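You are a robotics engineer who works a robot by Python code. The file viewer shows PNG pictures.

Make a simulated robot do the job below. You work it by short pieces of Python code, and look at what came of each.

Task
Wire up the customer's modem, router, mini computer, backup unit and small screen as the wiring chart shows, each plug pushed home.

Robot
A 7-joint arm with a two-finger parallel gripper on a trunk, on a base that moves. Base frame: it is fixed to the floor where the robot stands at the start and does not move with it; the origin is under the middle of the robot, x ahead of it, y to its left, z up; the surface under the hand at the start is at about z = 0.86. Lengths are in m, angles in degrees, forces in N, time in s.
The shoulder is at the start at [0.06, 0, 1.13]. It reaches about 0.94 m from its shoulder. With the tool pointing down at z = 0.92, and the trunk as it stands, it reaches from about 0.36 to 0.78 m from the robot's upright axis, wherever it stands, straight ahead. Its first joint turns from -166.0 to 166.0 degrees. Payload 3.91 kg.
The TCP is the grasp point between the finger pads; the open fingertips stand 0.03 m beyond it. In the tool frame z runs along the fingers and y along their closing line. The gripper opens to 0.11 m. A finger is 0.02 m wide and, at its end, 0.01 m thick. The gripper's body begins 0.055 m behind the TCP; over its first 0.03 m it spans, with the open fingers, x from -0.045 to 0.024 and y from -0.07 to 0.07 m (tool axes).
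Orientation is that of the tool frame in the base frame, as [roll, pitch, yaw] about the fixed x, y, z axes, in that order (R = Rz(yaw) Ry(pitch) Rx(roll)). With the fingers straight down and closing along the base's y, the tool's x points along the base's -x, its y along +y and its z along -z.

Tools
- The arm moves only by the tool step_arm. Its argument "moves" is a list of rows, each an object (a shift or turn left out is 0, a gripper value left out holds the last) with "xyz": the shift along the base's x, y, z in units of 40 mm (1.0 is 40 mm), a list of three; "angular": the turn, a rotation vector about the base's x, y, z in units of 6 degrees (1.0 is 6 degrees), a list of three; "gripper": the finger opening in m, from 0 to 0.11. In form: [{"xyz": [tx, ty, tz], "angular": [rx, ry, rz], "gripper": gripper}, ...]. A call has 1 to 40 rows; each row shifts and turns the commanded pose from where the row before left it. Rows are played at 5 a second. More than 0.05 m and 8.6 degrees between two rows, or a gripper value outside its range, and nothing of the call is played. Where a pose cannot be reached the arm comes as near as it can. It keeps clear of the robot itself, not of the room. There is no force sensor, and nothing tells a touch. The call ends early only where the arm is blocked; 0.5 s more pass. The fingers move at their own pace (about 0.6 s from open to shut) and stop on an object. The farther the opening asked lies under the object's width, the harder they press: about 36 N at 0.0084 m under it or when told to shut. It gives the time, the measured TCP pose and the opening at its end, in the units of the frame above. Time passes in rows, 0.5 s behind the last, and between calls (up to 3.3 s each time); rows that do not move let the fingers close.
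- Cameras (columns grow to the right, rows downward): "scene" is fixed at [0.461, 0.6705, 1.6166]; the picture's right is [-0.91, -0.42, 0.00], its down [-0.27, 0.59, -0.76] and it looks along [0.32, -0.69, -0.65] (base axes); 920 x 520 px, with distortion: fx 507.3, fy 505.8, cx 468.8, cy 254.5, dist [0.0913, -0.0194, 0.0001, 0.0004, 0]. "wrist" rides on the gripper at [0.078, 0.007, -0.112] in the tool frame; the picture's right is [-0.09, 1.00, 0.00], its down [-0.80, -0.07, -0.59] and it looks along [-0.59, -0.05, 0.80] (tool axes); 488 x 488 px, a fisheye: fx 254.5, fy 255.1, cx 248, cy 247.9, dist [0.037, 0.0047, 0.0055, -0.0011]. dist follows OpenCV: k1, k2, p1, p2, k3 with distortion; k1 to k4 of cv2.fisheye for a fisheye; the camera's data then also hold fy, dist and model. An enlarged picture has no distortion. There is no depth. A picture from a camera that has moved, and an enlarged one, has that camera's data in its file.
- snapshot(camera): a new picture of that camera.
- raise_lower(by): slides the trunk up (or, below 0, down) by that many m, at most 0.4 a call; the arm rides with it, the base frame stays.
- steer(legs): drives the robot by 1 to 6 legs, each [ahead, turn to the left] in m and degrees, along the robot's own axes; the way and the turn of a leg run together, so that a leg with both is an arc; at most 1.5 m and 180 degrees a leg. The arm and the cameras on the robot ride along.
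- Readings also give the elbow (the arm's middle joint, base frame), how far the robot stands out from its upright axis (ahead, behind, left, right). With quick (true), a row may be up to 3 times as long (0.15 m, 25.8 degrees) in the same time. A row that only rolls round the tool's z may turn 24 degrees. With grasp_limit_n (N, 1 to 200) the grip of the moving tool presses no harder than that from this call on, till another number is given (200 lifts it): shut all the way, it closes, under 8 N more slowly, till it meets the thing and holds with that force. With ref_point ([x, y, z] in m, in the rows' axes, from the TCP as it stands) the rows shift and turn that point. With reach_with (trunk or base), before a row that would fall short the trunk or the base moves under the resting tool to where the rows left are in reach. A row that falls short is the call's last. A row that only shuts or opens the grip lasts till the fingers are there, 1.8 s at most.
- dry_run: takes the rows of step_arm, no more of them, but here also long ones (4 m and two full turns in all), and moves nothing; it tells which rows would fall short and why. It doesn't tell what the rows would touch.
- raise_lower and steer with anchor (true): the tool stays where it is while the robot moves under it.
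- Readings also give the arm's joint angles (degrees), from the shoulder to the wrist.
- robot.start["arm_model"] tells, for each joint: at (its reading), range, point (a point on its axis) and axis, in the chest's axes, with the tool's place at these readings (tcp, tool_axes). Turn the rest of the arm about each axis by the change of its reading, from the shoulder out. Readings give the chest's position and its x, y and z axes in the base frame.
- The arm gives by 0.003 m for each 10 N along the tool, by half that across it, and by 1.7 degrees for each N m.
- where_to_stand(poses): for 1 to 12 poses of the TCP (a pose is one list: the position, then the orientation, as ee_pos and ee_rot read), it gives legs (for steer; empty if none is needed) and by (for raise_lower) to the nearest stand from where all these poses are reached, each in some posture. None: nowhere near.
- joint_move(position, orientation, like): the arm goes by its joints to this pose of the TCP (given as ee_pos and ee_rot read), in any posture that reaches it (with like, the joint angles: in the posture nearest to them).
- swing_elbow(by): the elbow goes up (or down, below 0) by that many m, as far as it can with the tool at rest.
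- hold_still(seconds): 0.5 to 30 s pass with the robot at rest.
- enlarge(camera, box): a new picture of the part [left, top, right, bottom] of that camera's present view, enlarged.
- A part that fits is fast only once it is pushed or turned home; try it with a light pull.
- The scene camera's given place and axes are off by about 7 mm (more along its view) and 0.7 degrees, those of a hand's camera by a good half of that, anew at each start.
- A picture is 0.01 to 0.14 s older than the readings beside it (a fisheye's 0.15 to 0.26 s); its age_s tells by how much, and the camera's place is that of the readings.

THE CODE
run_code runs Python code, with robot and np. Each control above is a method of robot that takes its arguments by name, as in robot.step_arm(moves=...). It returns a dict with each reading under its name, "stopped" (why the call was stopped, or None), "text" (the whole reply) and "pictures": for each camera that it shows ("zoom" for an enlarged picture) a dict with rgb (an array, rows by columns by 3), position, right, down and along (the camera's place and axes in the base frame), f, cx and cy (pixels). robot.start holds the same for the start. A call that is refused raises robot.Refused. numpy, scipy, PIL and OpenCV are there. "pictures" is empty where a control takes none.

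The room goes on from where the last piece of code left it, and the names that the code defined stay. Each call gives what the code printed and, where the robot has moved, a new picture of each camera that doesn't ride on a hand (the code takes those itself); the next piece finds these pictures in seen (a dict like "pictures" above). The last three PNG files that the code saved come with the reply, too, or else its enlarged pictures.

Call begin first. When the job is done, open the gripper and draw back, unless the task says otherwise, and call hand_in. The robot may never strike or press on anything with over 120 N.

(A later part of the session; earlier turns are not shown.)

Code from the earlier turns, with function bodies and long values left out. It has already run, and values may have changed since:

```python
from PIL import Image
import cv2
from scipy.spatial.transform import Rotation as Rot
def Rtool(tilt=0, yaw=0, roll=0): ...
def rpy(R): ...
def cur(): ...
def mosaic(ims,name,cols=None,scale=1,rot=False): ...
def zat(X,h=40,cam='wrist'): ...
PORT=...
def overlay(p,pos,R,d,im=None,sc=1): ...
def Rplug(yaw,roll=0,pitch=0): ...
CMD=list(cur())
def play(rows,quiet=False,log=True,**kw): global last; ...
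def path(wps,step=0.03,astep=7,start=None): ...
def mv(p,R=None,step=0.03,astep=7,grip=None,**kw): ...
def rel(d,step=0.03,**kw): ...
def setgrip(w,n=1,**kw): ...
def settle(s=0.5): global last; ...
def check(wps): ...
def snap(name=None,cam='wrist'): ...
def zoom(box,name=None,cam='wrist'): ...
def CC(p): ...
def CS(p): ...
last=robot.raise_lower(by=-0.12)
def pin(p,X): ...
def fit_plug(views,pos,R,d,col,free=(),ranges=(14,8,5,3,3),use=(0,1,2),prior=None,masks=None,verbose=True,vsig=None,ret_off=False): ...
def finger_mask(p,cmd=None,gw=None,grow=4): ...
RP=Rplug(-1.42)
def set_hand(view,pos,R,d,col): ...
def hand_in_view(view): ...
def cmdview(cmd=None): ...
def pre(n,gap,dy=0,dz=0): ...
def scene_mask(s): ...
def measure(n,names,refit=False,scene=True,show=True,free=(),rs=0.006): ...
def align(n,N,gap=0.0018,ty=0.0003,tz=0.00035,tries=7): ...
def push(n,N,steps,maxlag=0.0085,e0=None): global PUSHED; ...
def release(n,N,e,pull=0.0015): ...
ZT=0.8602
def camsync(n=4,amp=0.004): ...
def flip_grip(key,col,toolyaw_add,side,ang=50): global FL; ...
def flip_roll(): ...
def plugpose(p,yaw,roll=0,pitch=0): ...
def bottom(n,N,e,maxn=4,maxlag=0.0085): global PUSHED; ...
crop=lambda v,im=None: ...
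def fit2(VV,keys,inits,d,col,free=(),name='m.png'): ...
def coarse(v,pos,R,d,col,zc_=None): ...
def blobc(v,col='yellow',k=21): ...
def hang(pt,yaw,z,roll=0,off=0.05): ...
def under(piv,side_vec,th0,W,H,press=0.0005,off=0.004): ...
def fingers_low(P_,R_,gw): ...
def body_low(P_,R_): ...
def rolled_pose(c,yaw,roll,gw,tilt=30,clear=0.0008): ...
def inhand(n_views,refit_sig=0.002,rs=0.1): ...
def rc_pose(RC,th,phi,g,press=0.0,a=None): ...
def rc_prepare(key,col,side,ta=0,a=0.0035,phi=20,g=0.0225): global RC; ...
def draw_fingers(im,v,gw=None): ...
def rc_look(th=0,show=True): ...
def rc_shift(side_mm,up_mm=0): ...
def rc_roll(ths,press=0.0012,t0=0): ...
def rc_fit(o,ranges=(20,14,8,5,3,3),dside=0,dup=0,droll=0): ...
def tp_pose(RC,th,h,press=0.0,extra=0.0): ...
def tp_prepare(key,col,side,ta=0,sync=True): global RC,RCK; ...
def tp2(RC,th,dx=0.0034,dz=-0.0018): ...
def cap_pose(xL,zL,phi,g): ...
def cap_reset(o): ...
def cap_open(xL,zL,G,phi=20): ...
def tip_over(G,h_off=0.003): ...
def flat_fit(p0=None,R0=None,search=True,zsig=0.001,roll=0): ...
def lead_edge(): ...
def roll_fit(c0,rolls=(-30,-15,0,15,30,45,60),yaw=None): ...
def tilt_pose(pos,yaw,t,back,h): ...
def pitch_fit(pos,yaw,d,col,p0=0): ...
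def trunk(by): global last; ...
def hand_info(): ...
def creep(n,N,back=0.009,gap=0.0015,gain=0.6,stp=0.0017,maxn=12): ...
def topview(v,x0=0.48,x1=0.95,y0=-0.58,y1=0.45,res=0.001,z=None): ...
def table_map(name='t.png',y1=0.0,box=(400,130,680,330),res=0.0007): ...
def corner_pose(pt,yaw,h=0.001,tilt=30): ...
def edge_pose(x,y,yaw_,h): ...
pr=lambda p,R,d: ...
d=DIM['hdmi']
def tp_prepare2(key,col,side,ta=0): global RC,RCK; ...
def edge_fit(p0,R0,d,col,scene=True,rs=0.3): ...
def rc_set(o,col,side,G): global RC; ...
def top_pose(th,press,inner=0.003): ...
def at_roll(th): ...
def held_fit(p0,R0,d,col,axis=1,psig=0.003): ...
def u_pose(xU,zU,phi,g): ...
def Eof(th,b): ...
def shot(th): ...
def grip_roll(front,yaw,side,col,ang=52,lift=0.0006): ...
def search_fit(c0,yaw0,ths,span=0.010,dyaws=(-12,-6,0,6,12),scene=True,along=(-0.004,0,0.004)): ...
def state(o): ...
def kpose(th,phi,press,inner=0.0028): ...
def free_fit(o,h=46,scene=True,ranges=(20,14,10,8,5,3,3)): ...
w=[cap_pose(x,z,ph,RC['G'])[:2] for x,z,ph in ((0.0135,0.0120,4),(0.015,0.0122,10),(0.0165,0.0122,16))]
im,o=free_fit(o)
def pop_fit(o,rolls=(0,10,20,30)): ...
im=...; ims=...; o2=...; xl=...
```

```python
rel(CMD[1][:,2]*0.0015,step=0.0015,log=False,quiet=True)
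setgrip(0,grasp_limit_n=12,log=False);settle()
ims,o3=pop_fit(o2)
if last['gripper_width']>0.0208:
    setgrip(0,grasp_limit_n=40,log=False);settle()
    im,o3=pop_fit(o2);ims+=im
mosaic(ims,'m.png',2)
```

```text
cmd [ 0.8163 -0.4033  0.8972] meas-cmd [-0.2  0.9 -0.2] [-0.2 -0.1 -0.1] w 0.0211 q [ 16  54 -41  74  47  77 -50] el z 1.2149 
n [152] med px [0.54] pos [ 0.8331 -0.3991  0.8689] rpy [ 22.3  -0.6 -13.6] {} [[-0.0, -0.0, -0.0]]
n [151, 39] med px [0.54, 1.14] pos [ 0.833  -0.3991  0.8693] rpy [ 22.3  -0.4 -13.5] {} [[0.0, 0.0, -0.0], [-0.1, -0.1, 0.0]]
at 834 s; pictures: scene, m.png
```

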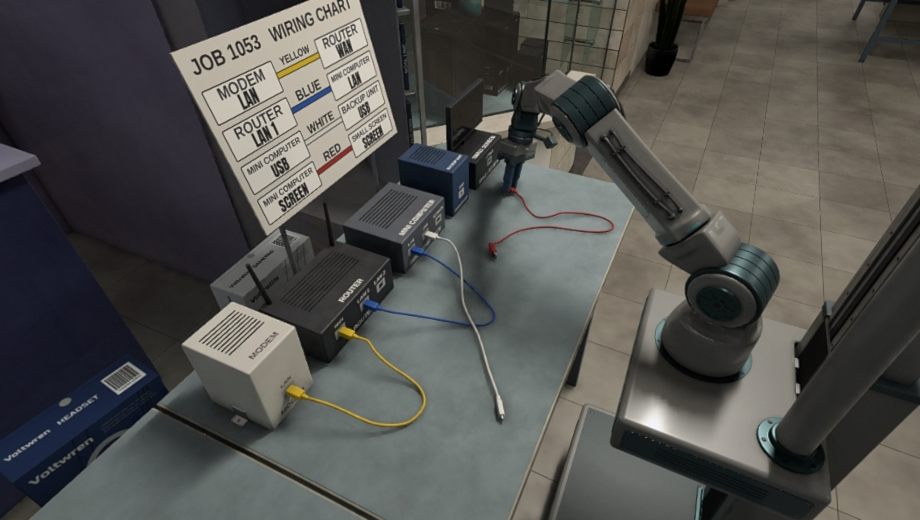

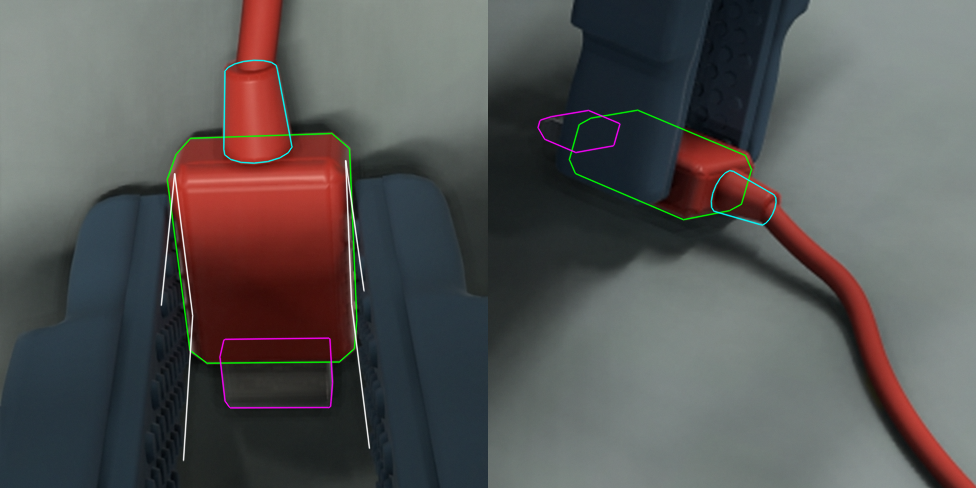

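```python
print(last['gripper_width'])
setgrip(0,grasp_limit_n=40,log=False);settle()
ims,o3=pop_fit(o2);print(last['gripper_width'])
v=CC(zat(RC['c2'],42));set_hand(v,*o3,'red');hand_info()
rel([0,0,0.012],step=0.006,log=False,quiet=True)
mv([CMD[0][0],CMD[0][1]+0.008,0.915],Rtool(0,-8),step=0.01,astep=4);settle()
im,o4=held_fit(*hand_in_view(cmdview()),d,'red',axis=2);hand_info()
mosaic(ims+im,'m.png',2)
```

```text
0.0204
cmd [ 0.8163 -0.4033  0.8972] meas-cmd [-0.2  0.9 -0.2] [-0.2 -0.1 -0.1] w 0.0203 q [ 16  54 -41  74  47  77 -50] el z 1.2148 
n [151] med px [0.53] pos [ 0.8331 -0.3991  0.8689] rpy [ 22.4  -0.6 -13.6] {} [[0.0, 0.0, -0.0]]
n [150, 38] med px [0.55, 1.13] pos [ 0.8329 -0.3991  0.8694] rpy [ 22.4  -0.4 -13.5] {} [[0.0, 0.0, -0.0], [-0.2, -0.1, 0.0]]
0.0203
finger corners in plug frame mm [[-5.2, -0.1, -1.0], [-25.2, -0.1, -0.8]] tilt -0.4
cmd [ 0.8163 -0.3953  0.915 ] meas-cmd [0.7 0.2 0.1] [-0.1 -0.1 -0.3] w 0.0203 q [  5  51 -48  80  39  66 -50] el z 1.2333 
n [165, 63] med px [0.69, 0.47] pos [ 0.8312 -0.3976  0.886 ] rpy [ 0.1  0.9 -8.2] {} [[0.0, 0.0, -0.0], [-0.0, -0.1, 0.2]]
plug centre in tool [-1.1 -0.1 28.8]
finger corners in plug frame mm [[-5.1, 0.1, -1.1], [-25.1, 0.1, -1.4]] tilt 0.9
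at 838 s; pictures: scene, m.png
```

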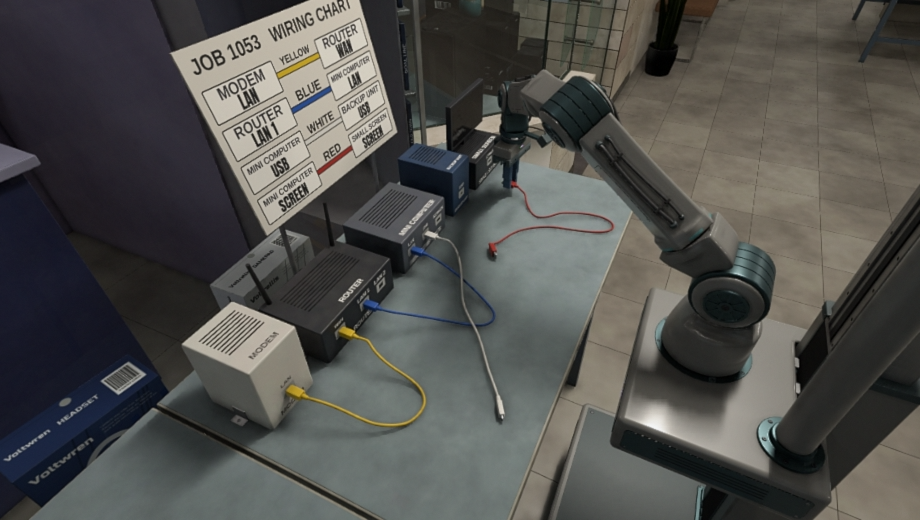

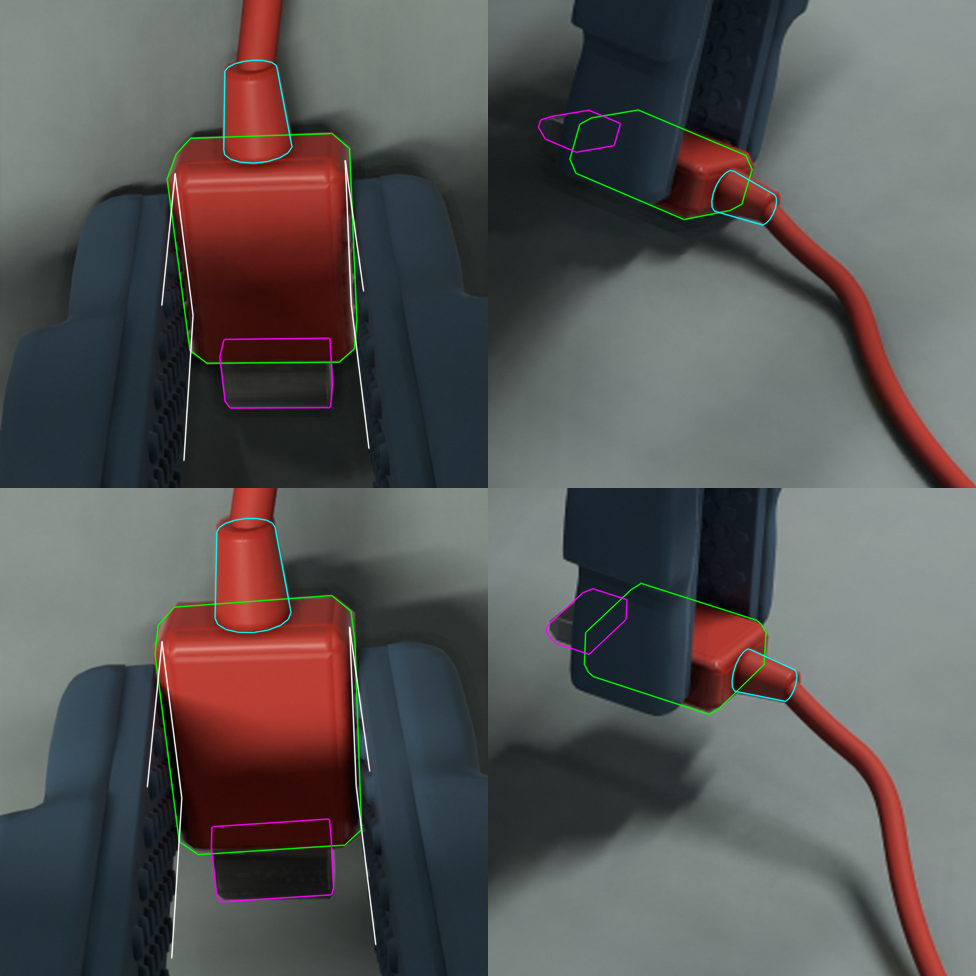

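```python
s=CS(zoom([385,70,535,230],cam='scene'))
im=s['rgb'].copy()
def box_lines(im,v,n,y0,y1,z1,x1=0.12,col=(0,255,0)):
    P=lambda dx,dy,z:np.r_[(PORT[n]+RP@np.array([dx,dy,0]))[:2],z]
    for poly in([P(0,y0,ZT),P(0,y0,z1),P(0,y1,z1),P(0,y1,ZT)],[P(0,y1,z1),P(x1,y1,z1)]):
        cv2.polylines(im,[np.round(pin(v,np.array(poly))*16).astype(np.int32)],False,col,1,cv2.LINE_AA,4)
box_lines(im,s,'bk',-0.045,0.045,0.99);box_lines(im,s,'sc',-0.075,0.075,0.95)
Image.fromarray(cv2.resize(im,None,fx=1.6,fy=1.6,interpolation=cv2.INTER_CUBIC)).save('m.png');SB=s
```

```text
at 838 s; pictures: m.png
```

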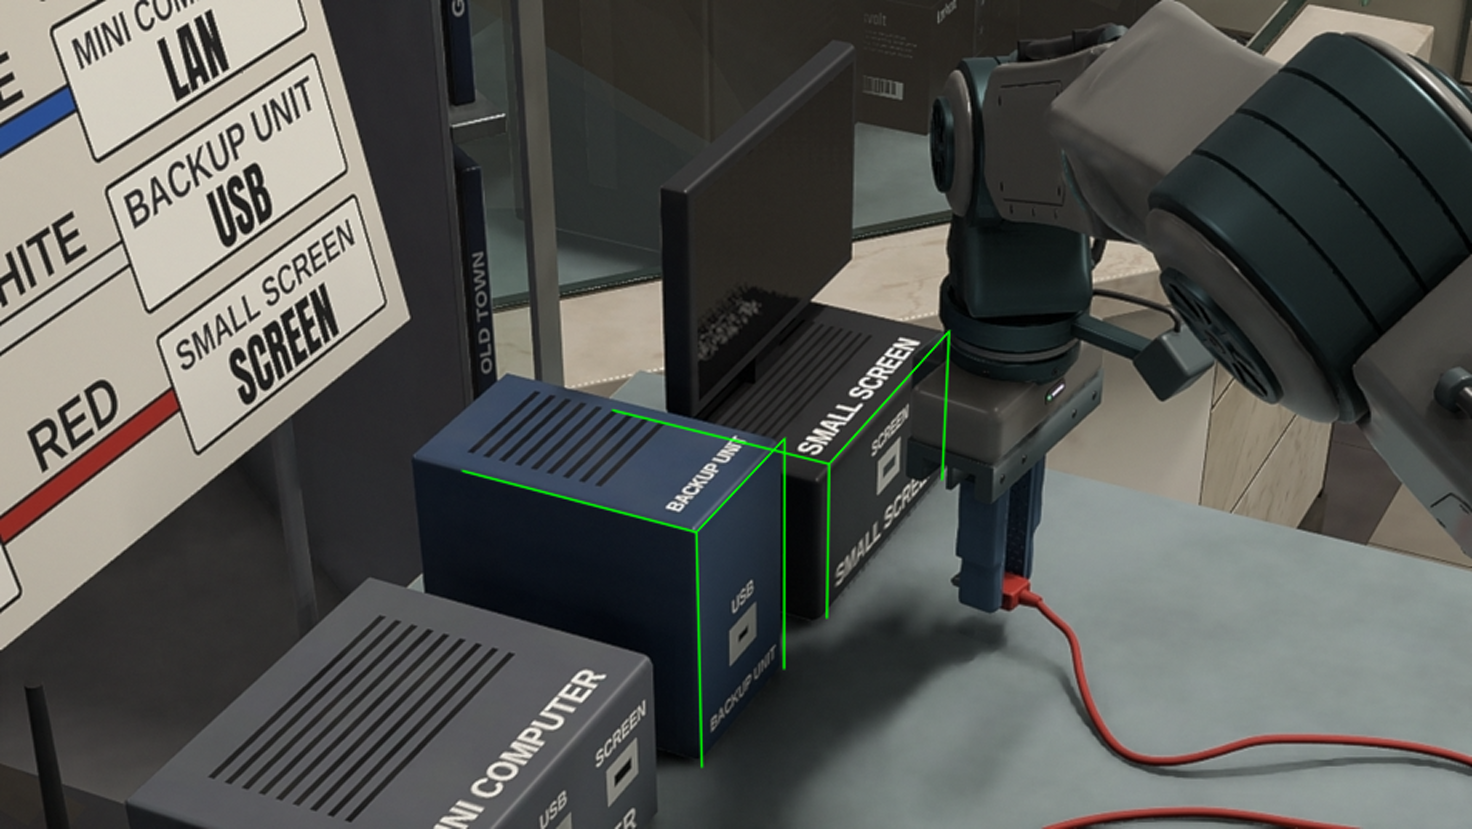

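```python
camsync()
pos,R=hand_in_view(cmdview());yaw=rpy(R)[2];pos=np.array([pos[0],pos[1],ZT+0.0054])
print('tip above plug bottom',0.0054-0.0012)
mv(*tilt_pose(pos,yaw,0,0.0151,0.0046),step=0.004,log=False);settle()
setgrip(0,grasp_limit_n=4,log=False);settle()
w=[tilt_pose(pos,yaw,t,0.0151,h) for t,h in((0,0.0038),(3,0.0035),(6,0.0033),(9,0.0032),(12,0.0032),(15,0.0034))]
play(path(w,0.004),log=False);settle();print('low',fingers_low(*cur(),0.021))
setgrip(0,grasp_limit_n=40,log=False);settle()
rel([0,0,0.02],step=0.008,log=False);settle()
def held_fit2(p0,R0,d,col,psig=0.003,rsig=0.15):
    v=CC(zat(p0-R0[:,0]*0.012,42));s=CS(zat(p0-R0[:,0]*0.012,18,'scene'));ty=CMD[1][:,1]
    pr=lambda p,R,d:np.r_[Rot.from_matrix(R@R0.T).as_rotvec()/rsig,(p-p0)/psig,R[:,0]@ty/0.01]
    o=fit_plug([v,s],p0,R0,d,col,prior=pr,masks=[finger_mask(v,grow=1),scene_mask(s)],vsig=[.02,.5],ranges=(16,12,8,5,3,3))
    set_hand(v,*o,col);hand_info()
    return [draw_fingers(overlay(v,*o),v),overlay(s,o[0]+fit_plug.off[1],*o[1:])[:488,216:704]],o
im,o4=held_fit2(pos+[0,0,0.021],Rplug(yaw,0,-3),d,'red')
mosaic(im,'m.png',2,scale=1.4)
```

```text
camsync mm [-0.81 -0.2  -1.05] sd [0.7  0.6  0.37] deg [-0.07 -0.28 -0.29]
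tip above plug bottom 0.004200000000000001
cmd [ 0.8156 -0.3957  0.8948] meas-cmd [2.  0.4 0.2] [-0.3  0.3  0.1] w 0.0203 q [  5  52 -47  80  39  64 -50] el z 1.2246 
cmd [ 0.8156 -0.3957  0.8948] meas-cmd [2.2 0.3 0.1] [-0.3  0.2  0.3] w 0.0207 q [  5  52 -47  80  39  64 -50] el z 1.2246 
cmd [ 0.8079 -0.3945  0.8926] meas-cmd [ 0.9  2.3 -0.2] [-0.2  0.3  0.3] w 0.0205 q [  6  44 -42  94  50  47 -63] el z 1.2648 
low 0.0004718331787676444
cmd [ 0.8079 -0.3945  0.8926] meas-cmd [ 2.  -0.4 -0.2] [-0.2  0.2  0.3] w 0.0198 q [  7  44 -42  95  50  47 -63] el z 1.2694 
cmd [ 0.8079 -0.3945  0.9126] meas-cmd [ 0.2  0.9 -0.2] [-0.2  0.2  0.2] w 0.0198 q [  6  42 -43  94  48  49 -61] el z 1.2749 
n [153, 62] med px [0.16, 0.99] pos [ 0.8294 -0.3978  0.8882] rpy [-0.  -6.2 -8.5] {} [[-0.0, -0.0, -0.0], [0.3, 0.0, 0.1]]
finger corners in plug frame mm [[-4.5, 0.1, -1.5], [-24.3, 0.1, -4.6]] tilt 8.8
at 850 s; pictures: scene, m.png
```

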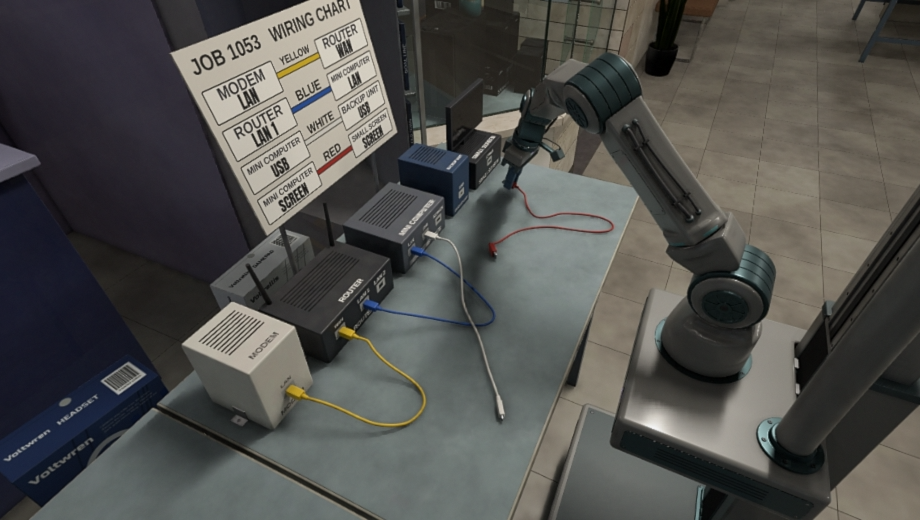

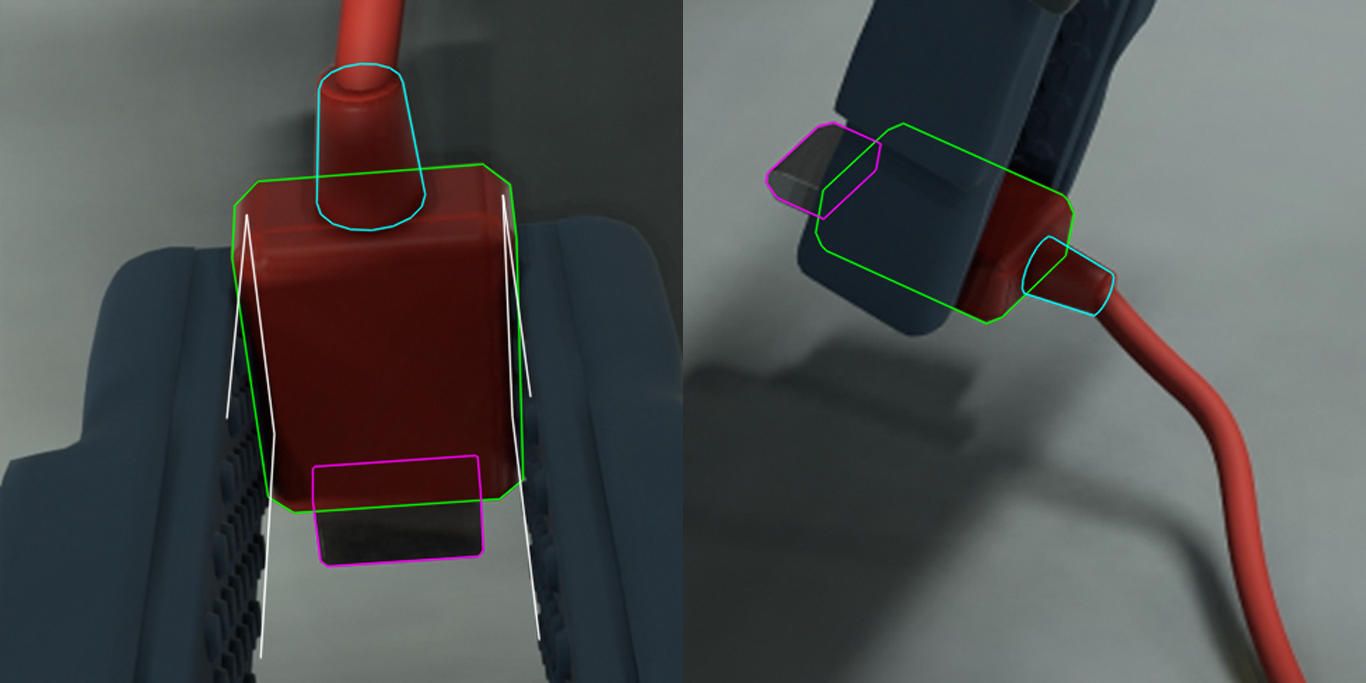

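```python
poses=[plugpose([0.81,-0.40,0.915],20,12,0),plugpose([0.81,-0.40,0.92],35,20,-5),plugpose([0.81,-0.41,0.915],0,15,0)]
check(poses);inhand(poses);hand_info()
import shutil;shutil.copy('m.png','m2.png')
n='sc';N=['sc','bk','pcS']
check([pre(n,0.04,0,0.008),pre(n,-0.012)])
mv(*pre(n,0.04,0,0.008),step=0.015,astep=5);settle()
mosaic([snap()['rgb'],zat(PORT[n],42)['rgb']],'m.png',rot=True)
```

```text
every row is in reach
n [67, 55, 49, 162] med px [1.03, 0.63, 1.4, 0.35] pos [ 0.0038 -0.009   0.1674] rpy [-175.8  -45.6   83.2] {} [[-0.1, 0.6, 0.1], [-0.2, 0.6, -0.3], [-0.0, 0.3, -0.1], [0.0, -0.0, 0.0]]
in-hand change mm [-0.68 -0.    0.74] deg [-0.    0.71  0.1 ]
plug now [ 0.8093 -0.4102  0.9157] [15.   0.7  0.3]
finger corners in plug frame mm [[-3.8, 0.1, -2.3], [-23.5, 0.1, -5.6]] tilt 9.5
every row is in reach
cmd [ 0.83   -0.4456  0.9427] meas-cmd [0.3 0.8 1.1] [-0.3  0.1  0.3] w 0.0198 q [ 12  49 -44  75  43  64 -61] el z 1.24
at 858 s; pictures: scene, m2.png, m.png
```

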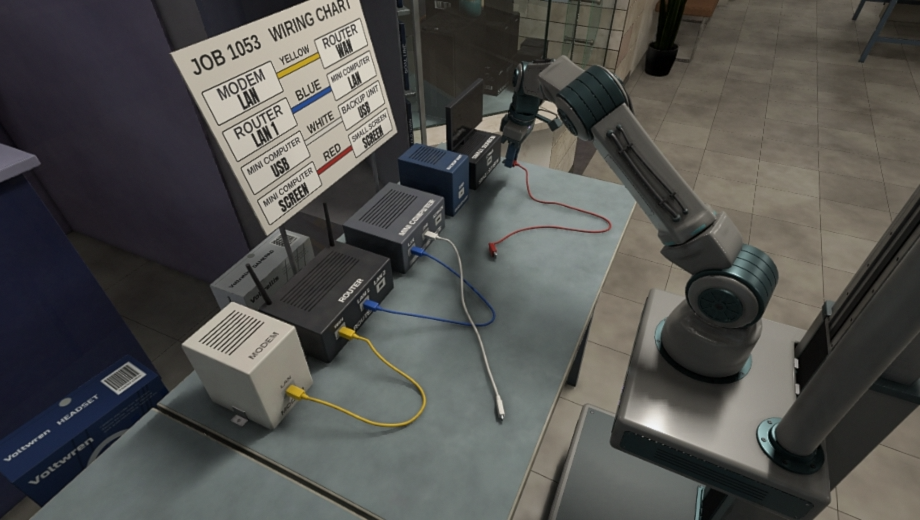

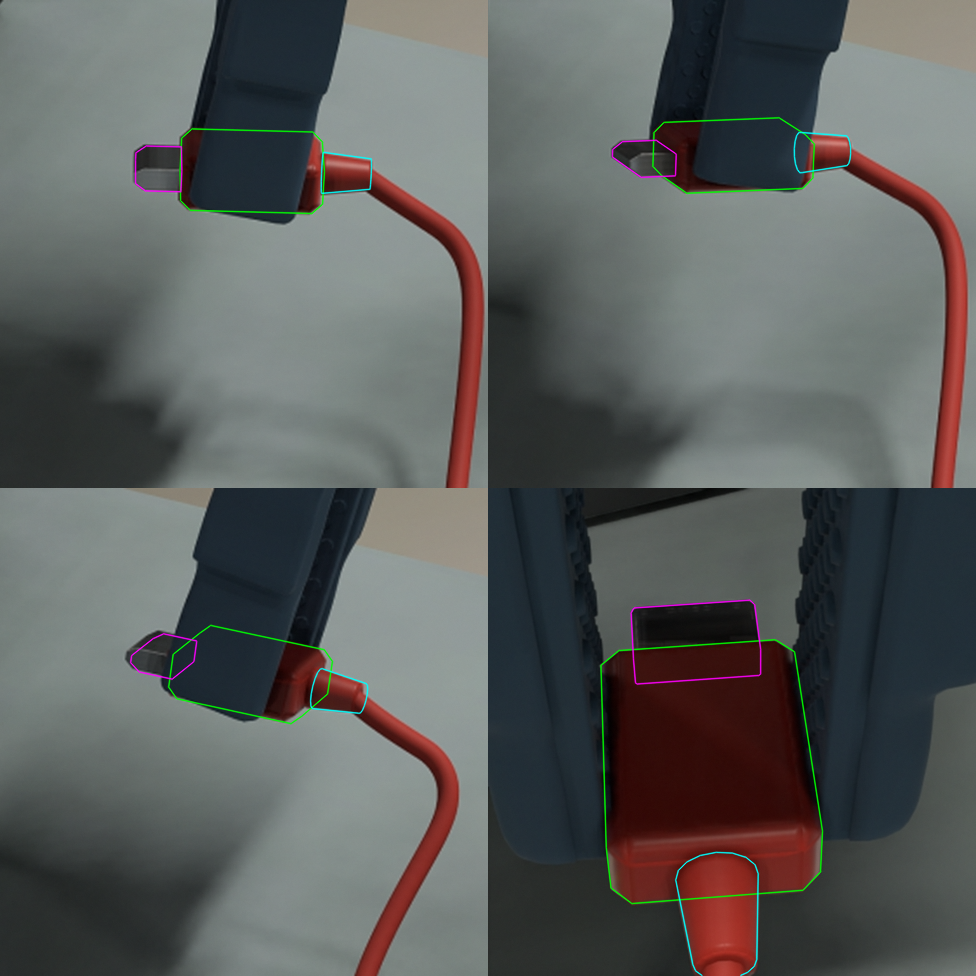

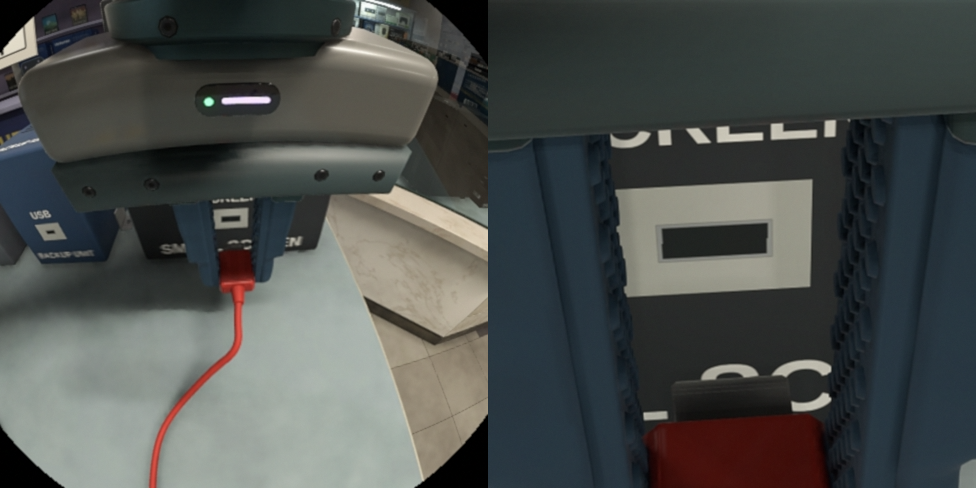

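```python
z1=zat(PORT[n],16)
Image.fromarray(z1['rgb'][::-1,::-1]).save('m2.png')
mv(*pre(n,0.010),step=0.012);settle()
e,an,pos,R=measure(n,N)
```

```text
cmd [ 0.86   -0.4463  0.9347] meas-cmd [1.1 0.6 0.2] [-0.2  0.3  0.3] w 0.0198 q [ 14  53 -43  68  43  66 -57] el z 1.2171 
tip err mm [-8.76 -0.04  0.16] ang [-0.28  0.23  0.33]
at 859 s; pictures: scene, m2.png, m.png
```

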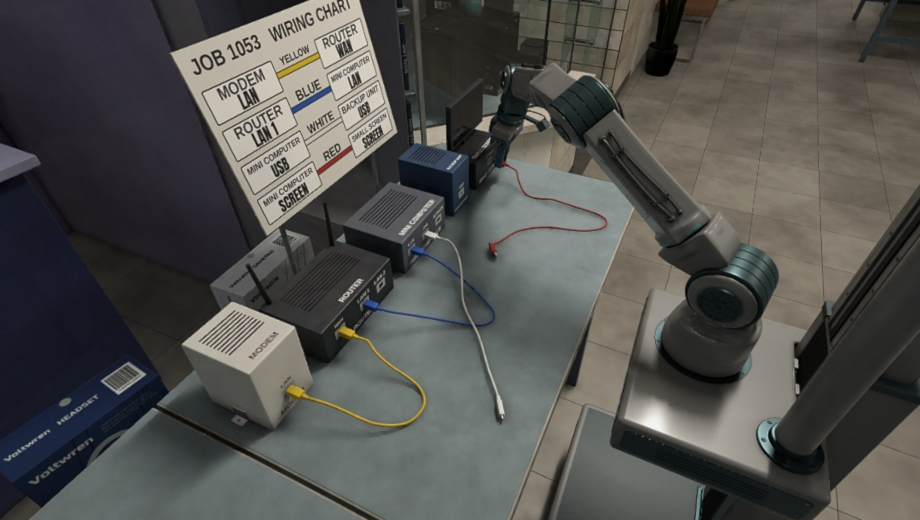

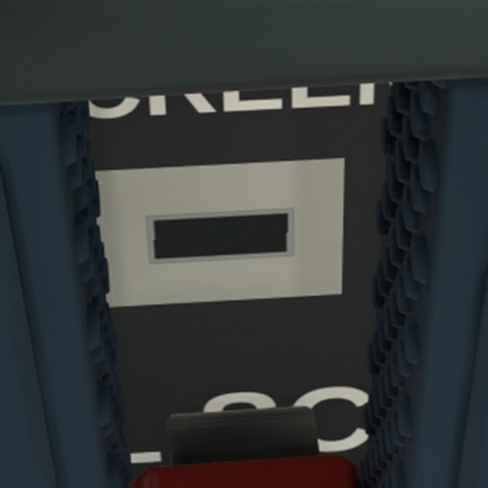

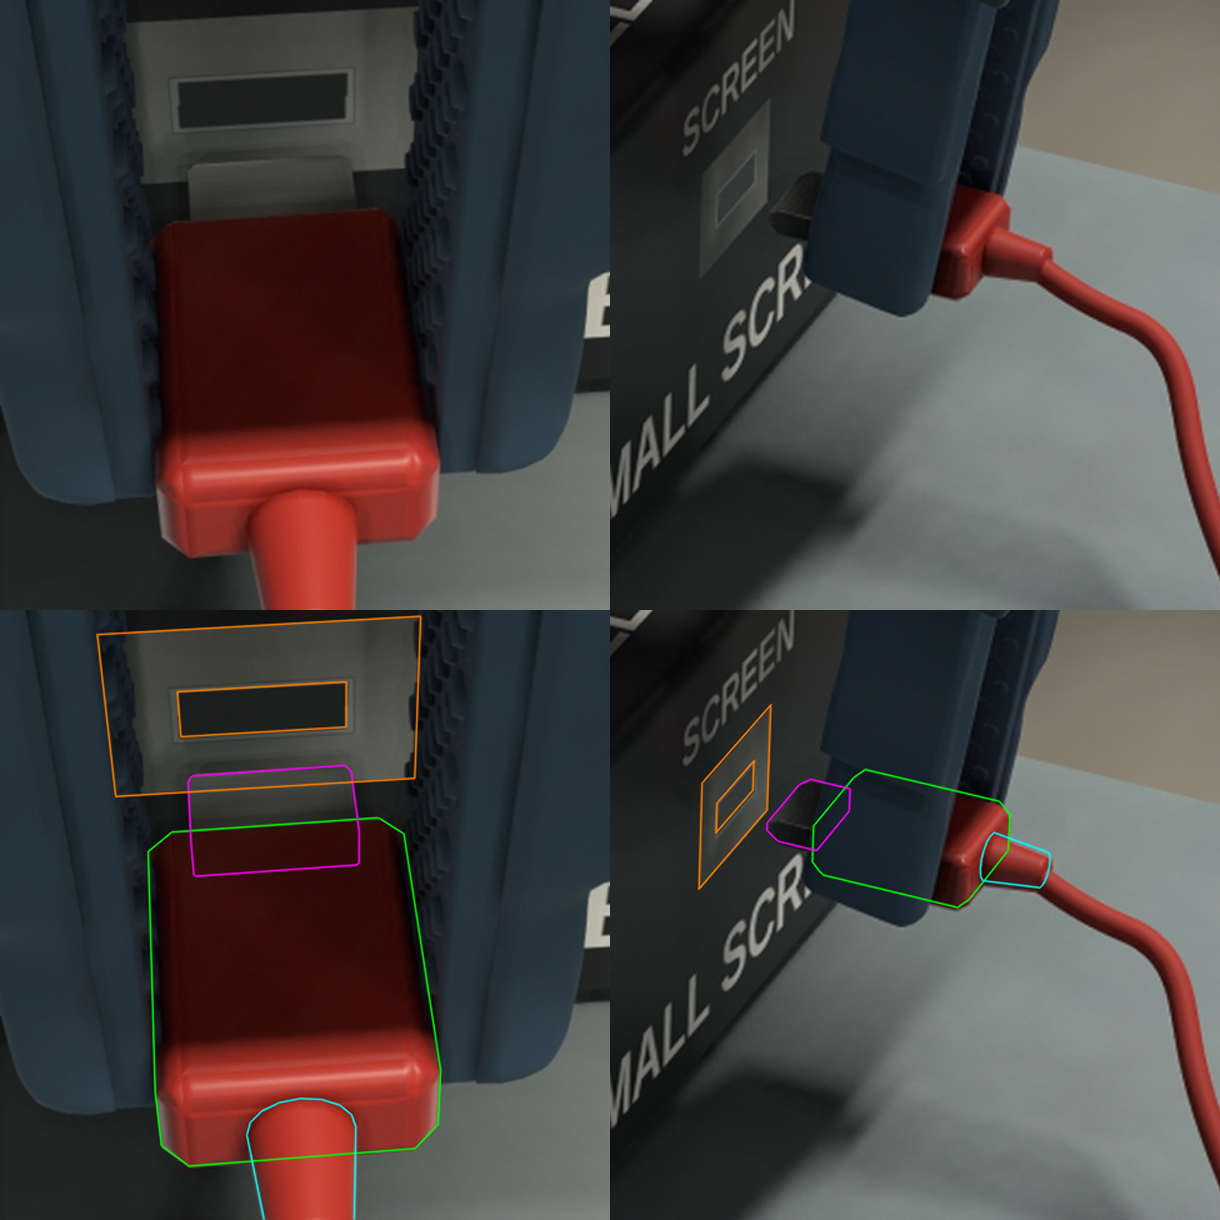

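```python
e,an,pos,R=measure(n,N,refit=True,show=False)
e,an,pos,R=align(n,N);PUSHED=e[0]
```

```text
n [162, 55] med px [0.46, 1.06] pos [ 0.8801 -0.447   0.909 ] rpy [-0.2  0.1 -1.1] {} [[0.0, -0.0, 0.0], [-0.0, 0.0, -0.0]]
refit shift mm [ 0.23  0.01 -0.34]
tip err mm [-8.53 -0.03 -0.16] ang [-0.21  0.09  0.33]
tip err mm [-8.53 -0.03 -0.16] ang [-0.21  0.09  0.33]
tip err mm [-1.41 -0.4   0.17] ang [-0.15  0.03  0.38]
tip err mm [-1.42 -0.39  0.27] ang [-0.15  0.03  0.38]
tip err mm [-1.88  0.57  0.2 ] ang [-0.24  0.03  0.35]
tip err mm [-1.85  0.52  0.15] ang [-0.24  0.03  0.35]
tip err mm [-1.85  0.53  0.16] ang [-0.24  0.03  0.35]
tip err mm [-2.39 -0.23  0.33] ang [-0.23  0.03  0.23]
tip err mm [-2.38 -0.23  0.33] ang [-0.23  0.03  0.23]
at 865 s; pictures: scene, m.png
```

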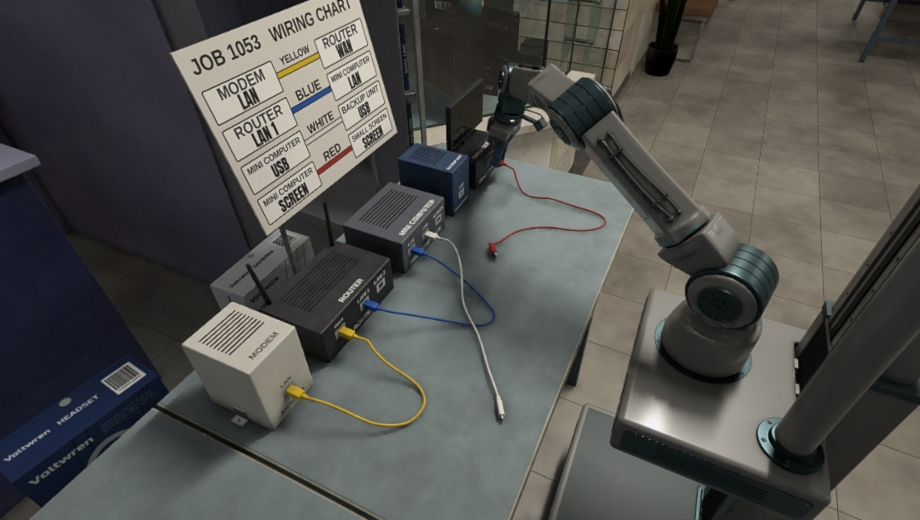

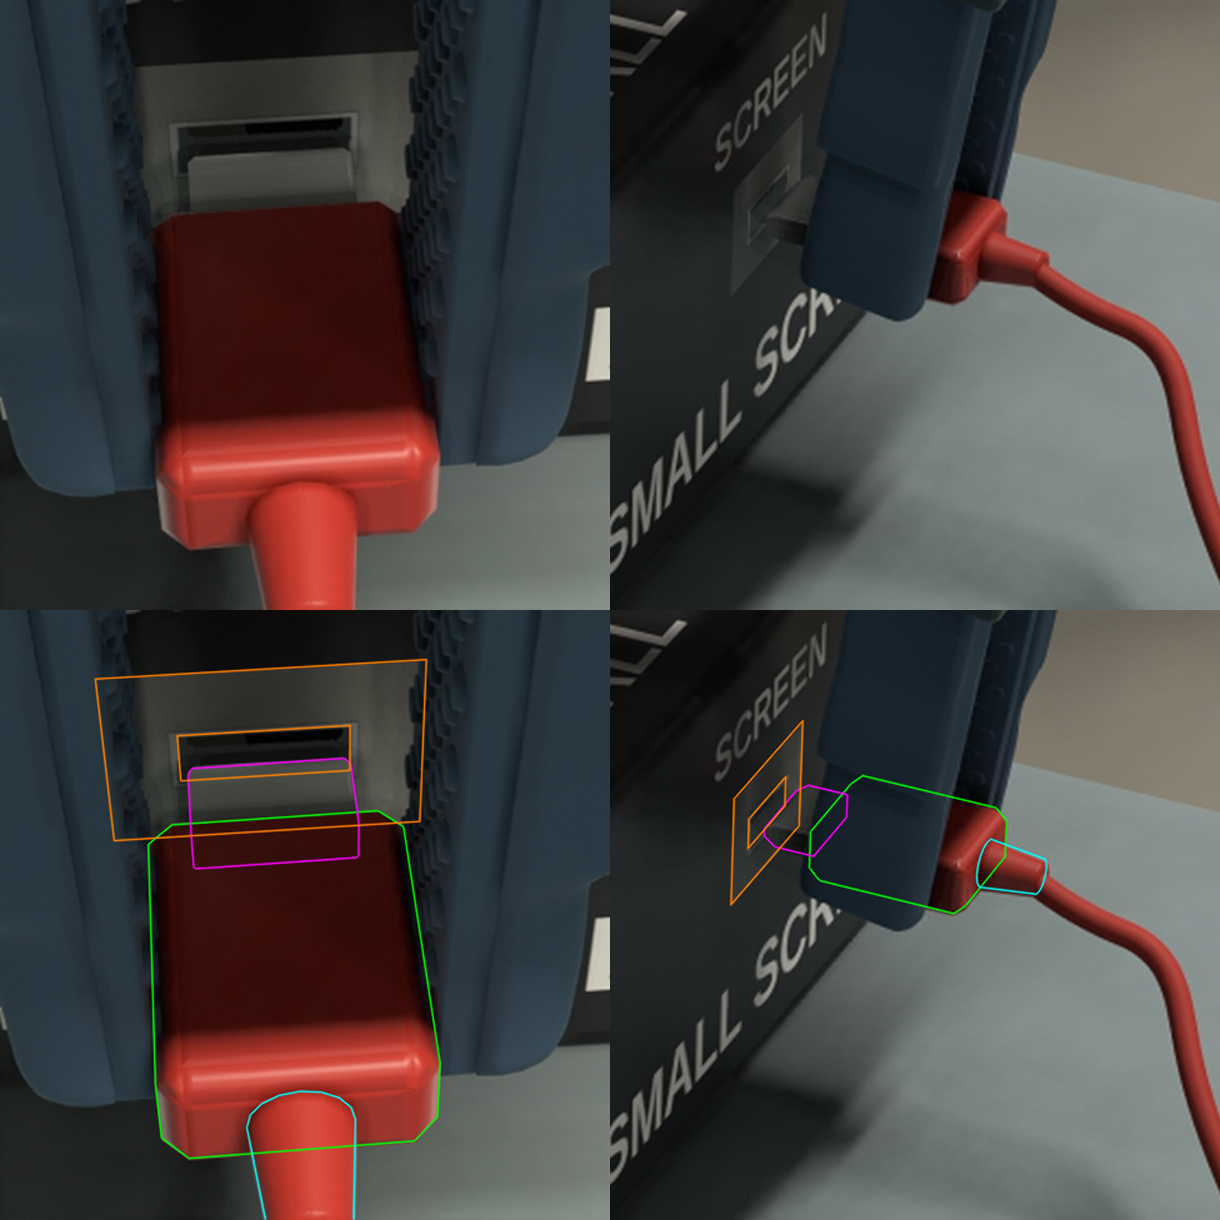

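```python
rel(RP@np.array([0,0.0002,-0.0002]),quiet=True,log=False)
e,an,pos,R=push(n,N,[0.005])
```

```text
tip err mm [ 1.16 -0.47 -0.3 ] ang [-0.26  0.17  0.23]
   depth 1.2 lag 1.5
tip err mm [ 1.16 -0.47 -0.3 ] ang [-0.26  0.17  0.23]
at 867 s; pictures: scene, m.png
```

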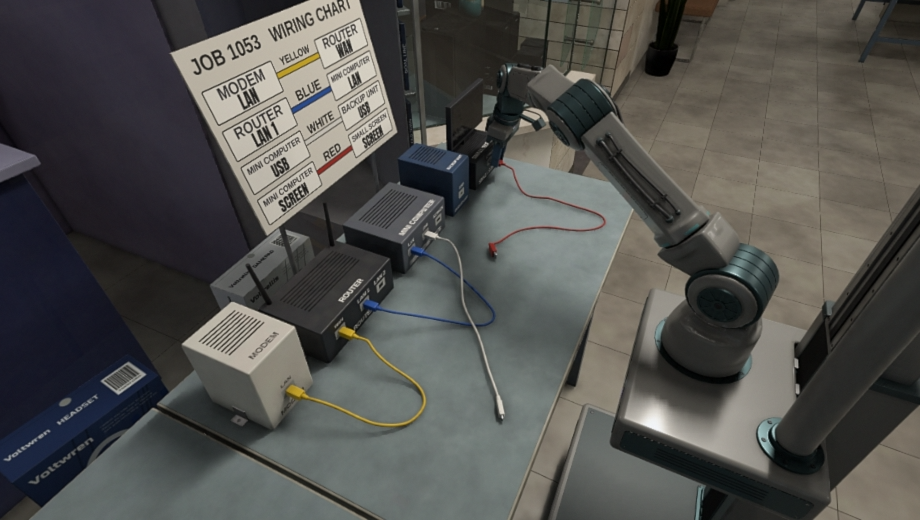

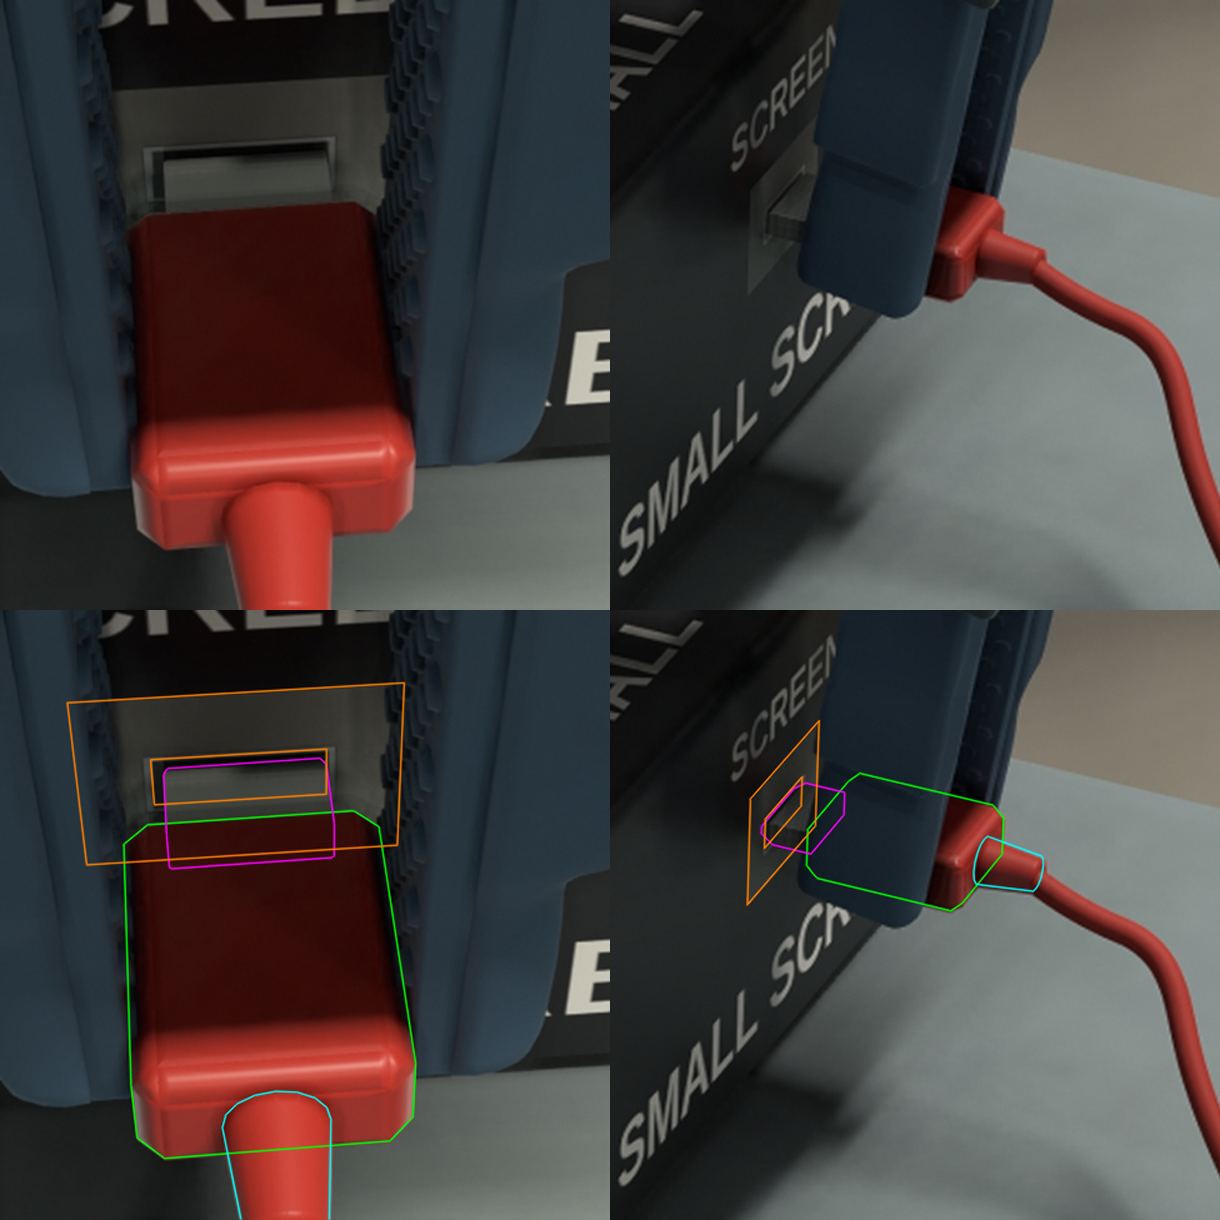

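```python
rel(RP@np.array([0,0.0004,0.0001]),quiet=True,log=False)
e,an,pos,R=push(n,N,[0.002,0.002,0.002,0.002,0.0015,0.0015,0.001,0.001,0.001])
```

```text
tip err mm [ 2.68  0.14 -0.44] ang [-0.12  0.47  0.27]
   depth 2.7 lag 1.9
tip err mm [ 3.58  0.1  -0.42] ang [-0.21  0.48  0.25]
   depth 3.6 lag 3.0
tip err mm [ 4.52 -0.15 -0.41] ang [-0.03  0.73  0.3 ]
   depth 4.5 lag 4.1
cmd [ 0.8793 -0.4467  0.9341] meas-cmd [-4.6  1.5  0.6] [-0.2  0.9  0.2] w 0.0198 q [ 15  56 -43  62  43  69 -55] el z 1.2046 
tip err mm [ 4.94 -0.28 -0.3 ] ang [-0.05  0.77  0.23]
   depth 4.9 lag 5.7
tip err mm [ 7.18 -1.46  0.72] ang [-0.09  0.78  0.21]
   depth 7.2 lag 4.9
tip err mm [ 8.93 -0.3  -0.38] ang [-0.1   0.74  0.12]
   depth 8.9 lag 4.7
tip err mm [ 8.94 -0.29 -0.39] ang [-0.1   0.74  0.12]
at 873 s; pictures: scene, m.png
```

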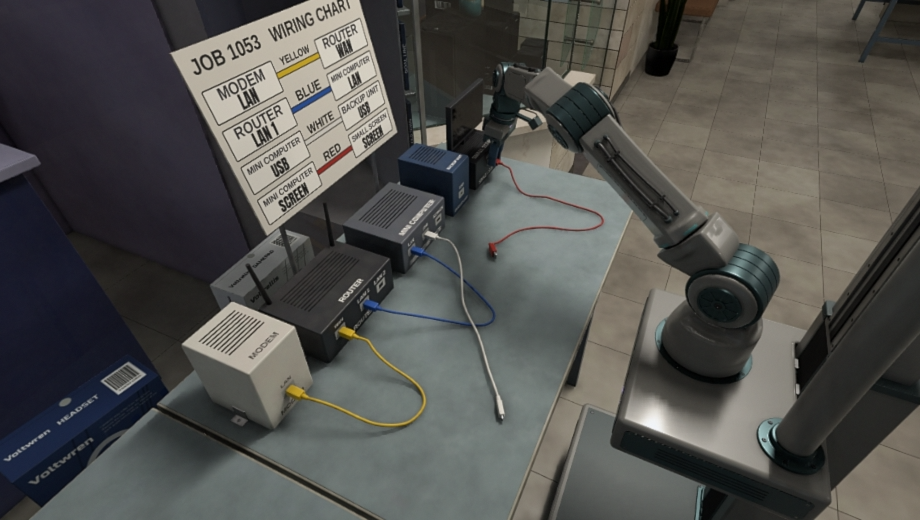

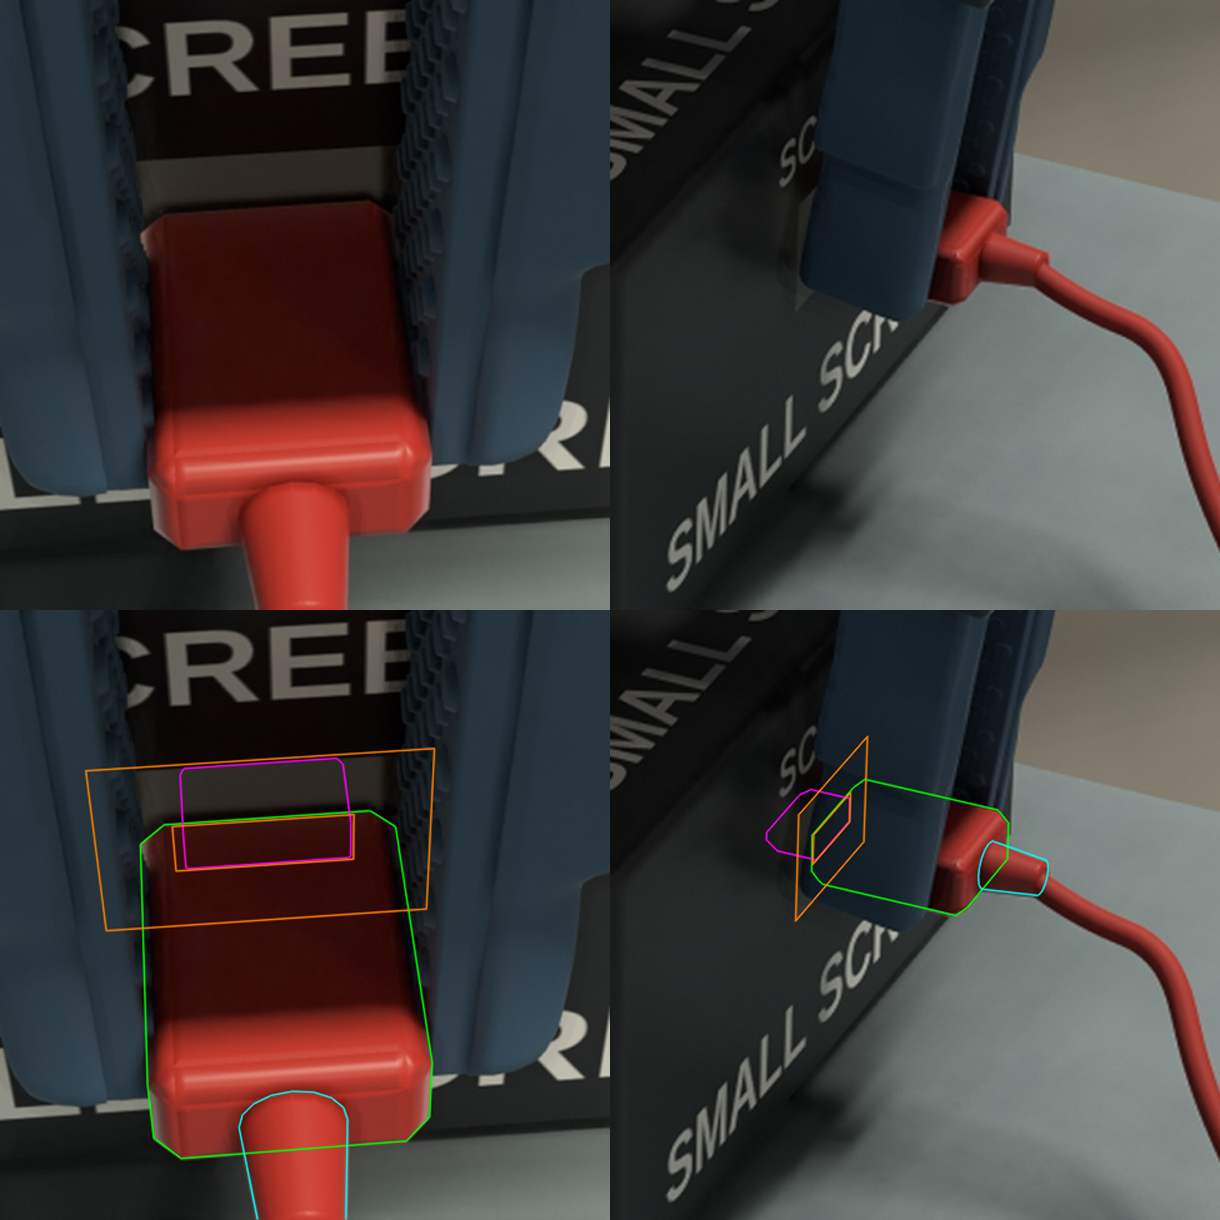

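```python
e=bottom(n,N,e);release(n,N,e)
```

```text
cmd [ 0.8833 -0.4468  0.9341] meas-cmd [-4.  -0.3  0.4] [-0.2  0.9  0.2] w 0.0198 q [ 15  56 -43  61  43  69 -54] el z 1.2025 
tip err mm [ 8.93 -0.31 -0.38] ang [-0.06  0.79  0.12]
   depth 8.93 lag 5.7
after light pull: tip err mm [ 9.43  0.   -0.45] ang [-0.35 -0.01  0.2 ]
cmd [ 0.8129 -0.4466  1.0187] meas-cmd [1.3 2.3 1.9] [-0.1  0.2  0.1] w 0.0317 q [ 13  43 -46  72  39  72 -59] el z 1.2693
at 880 s; pictures: scene, m.png
```

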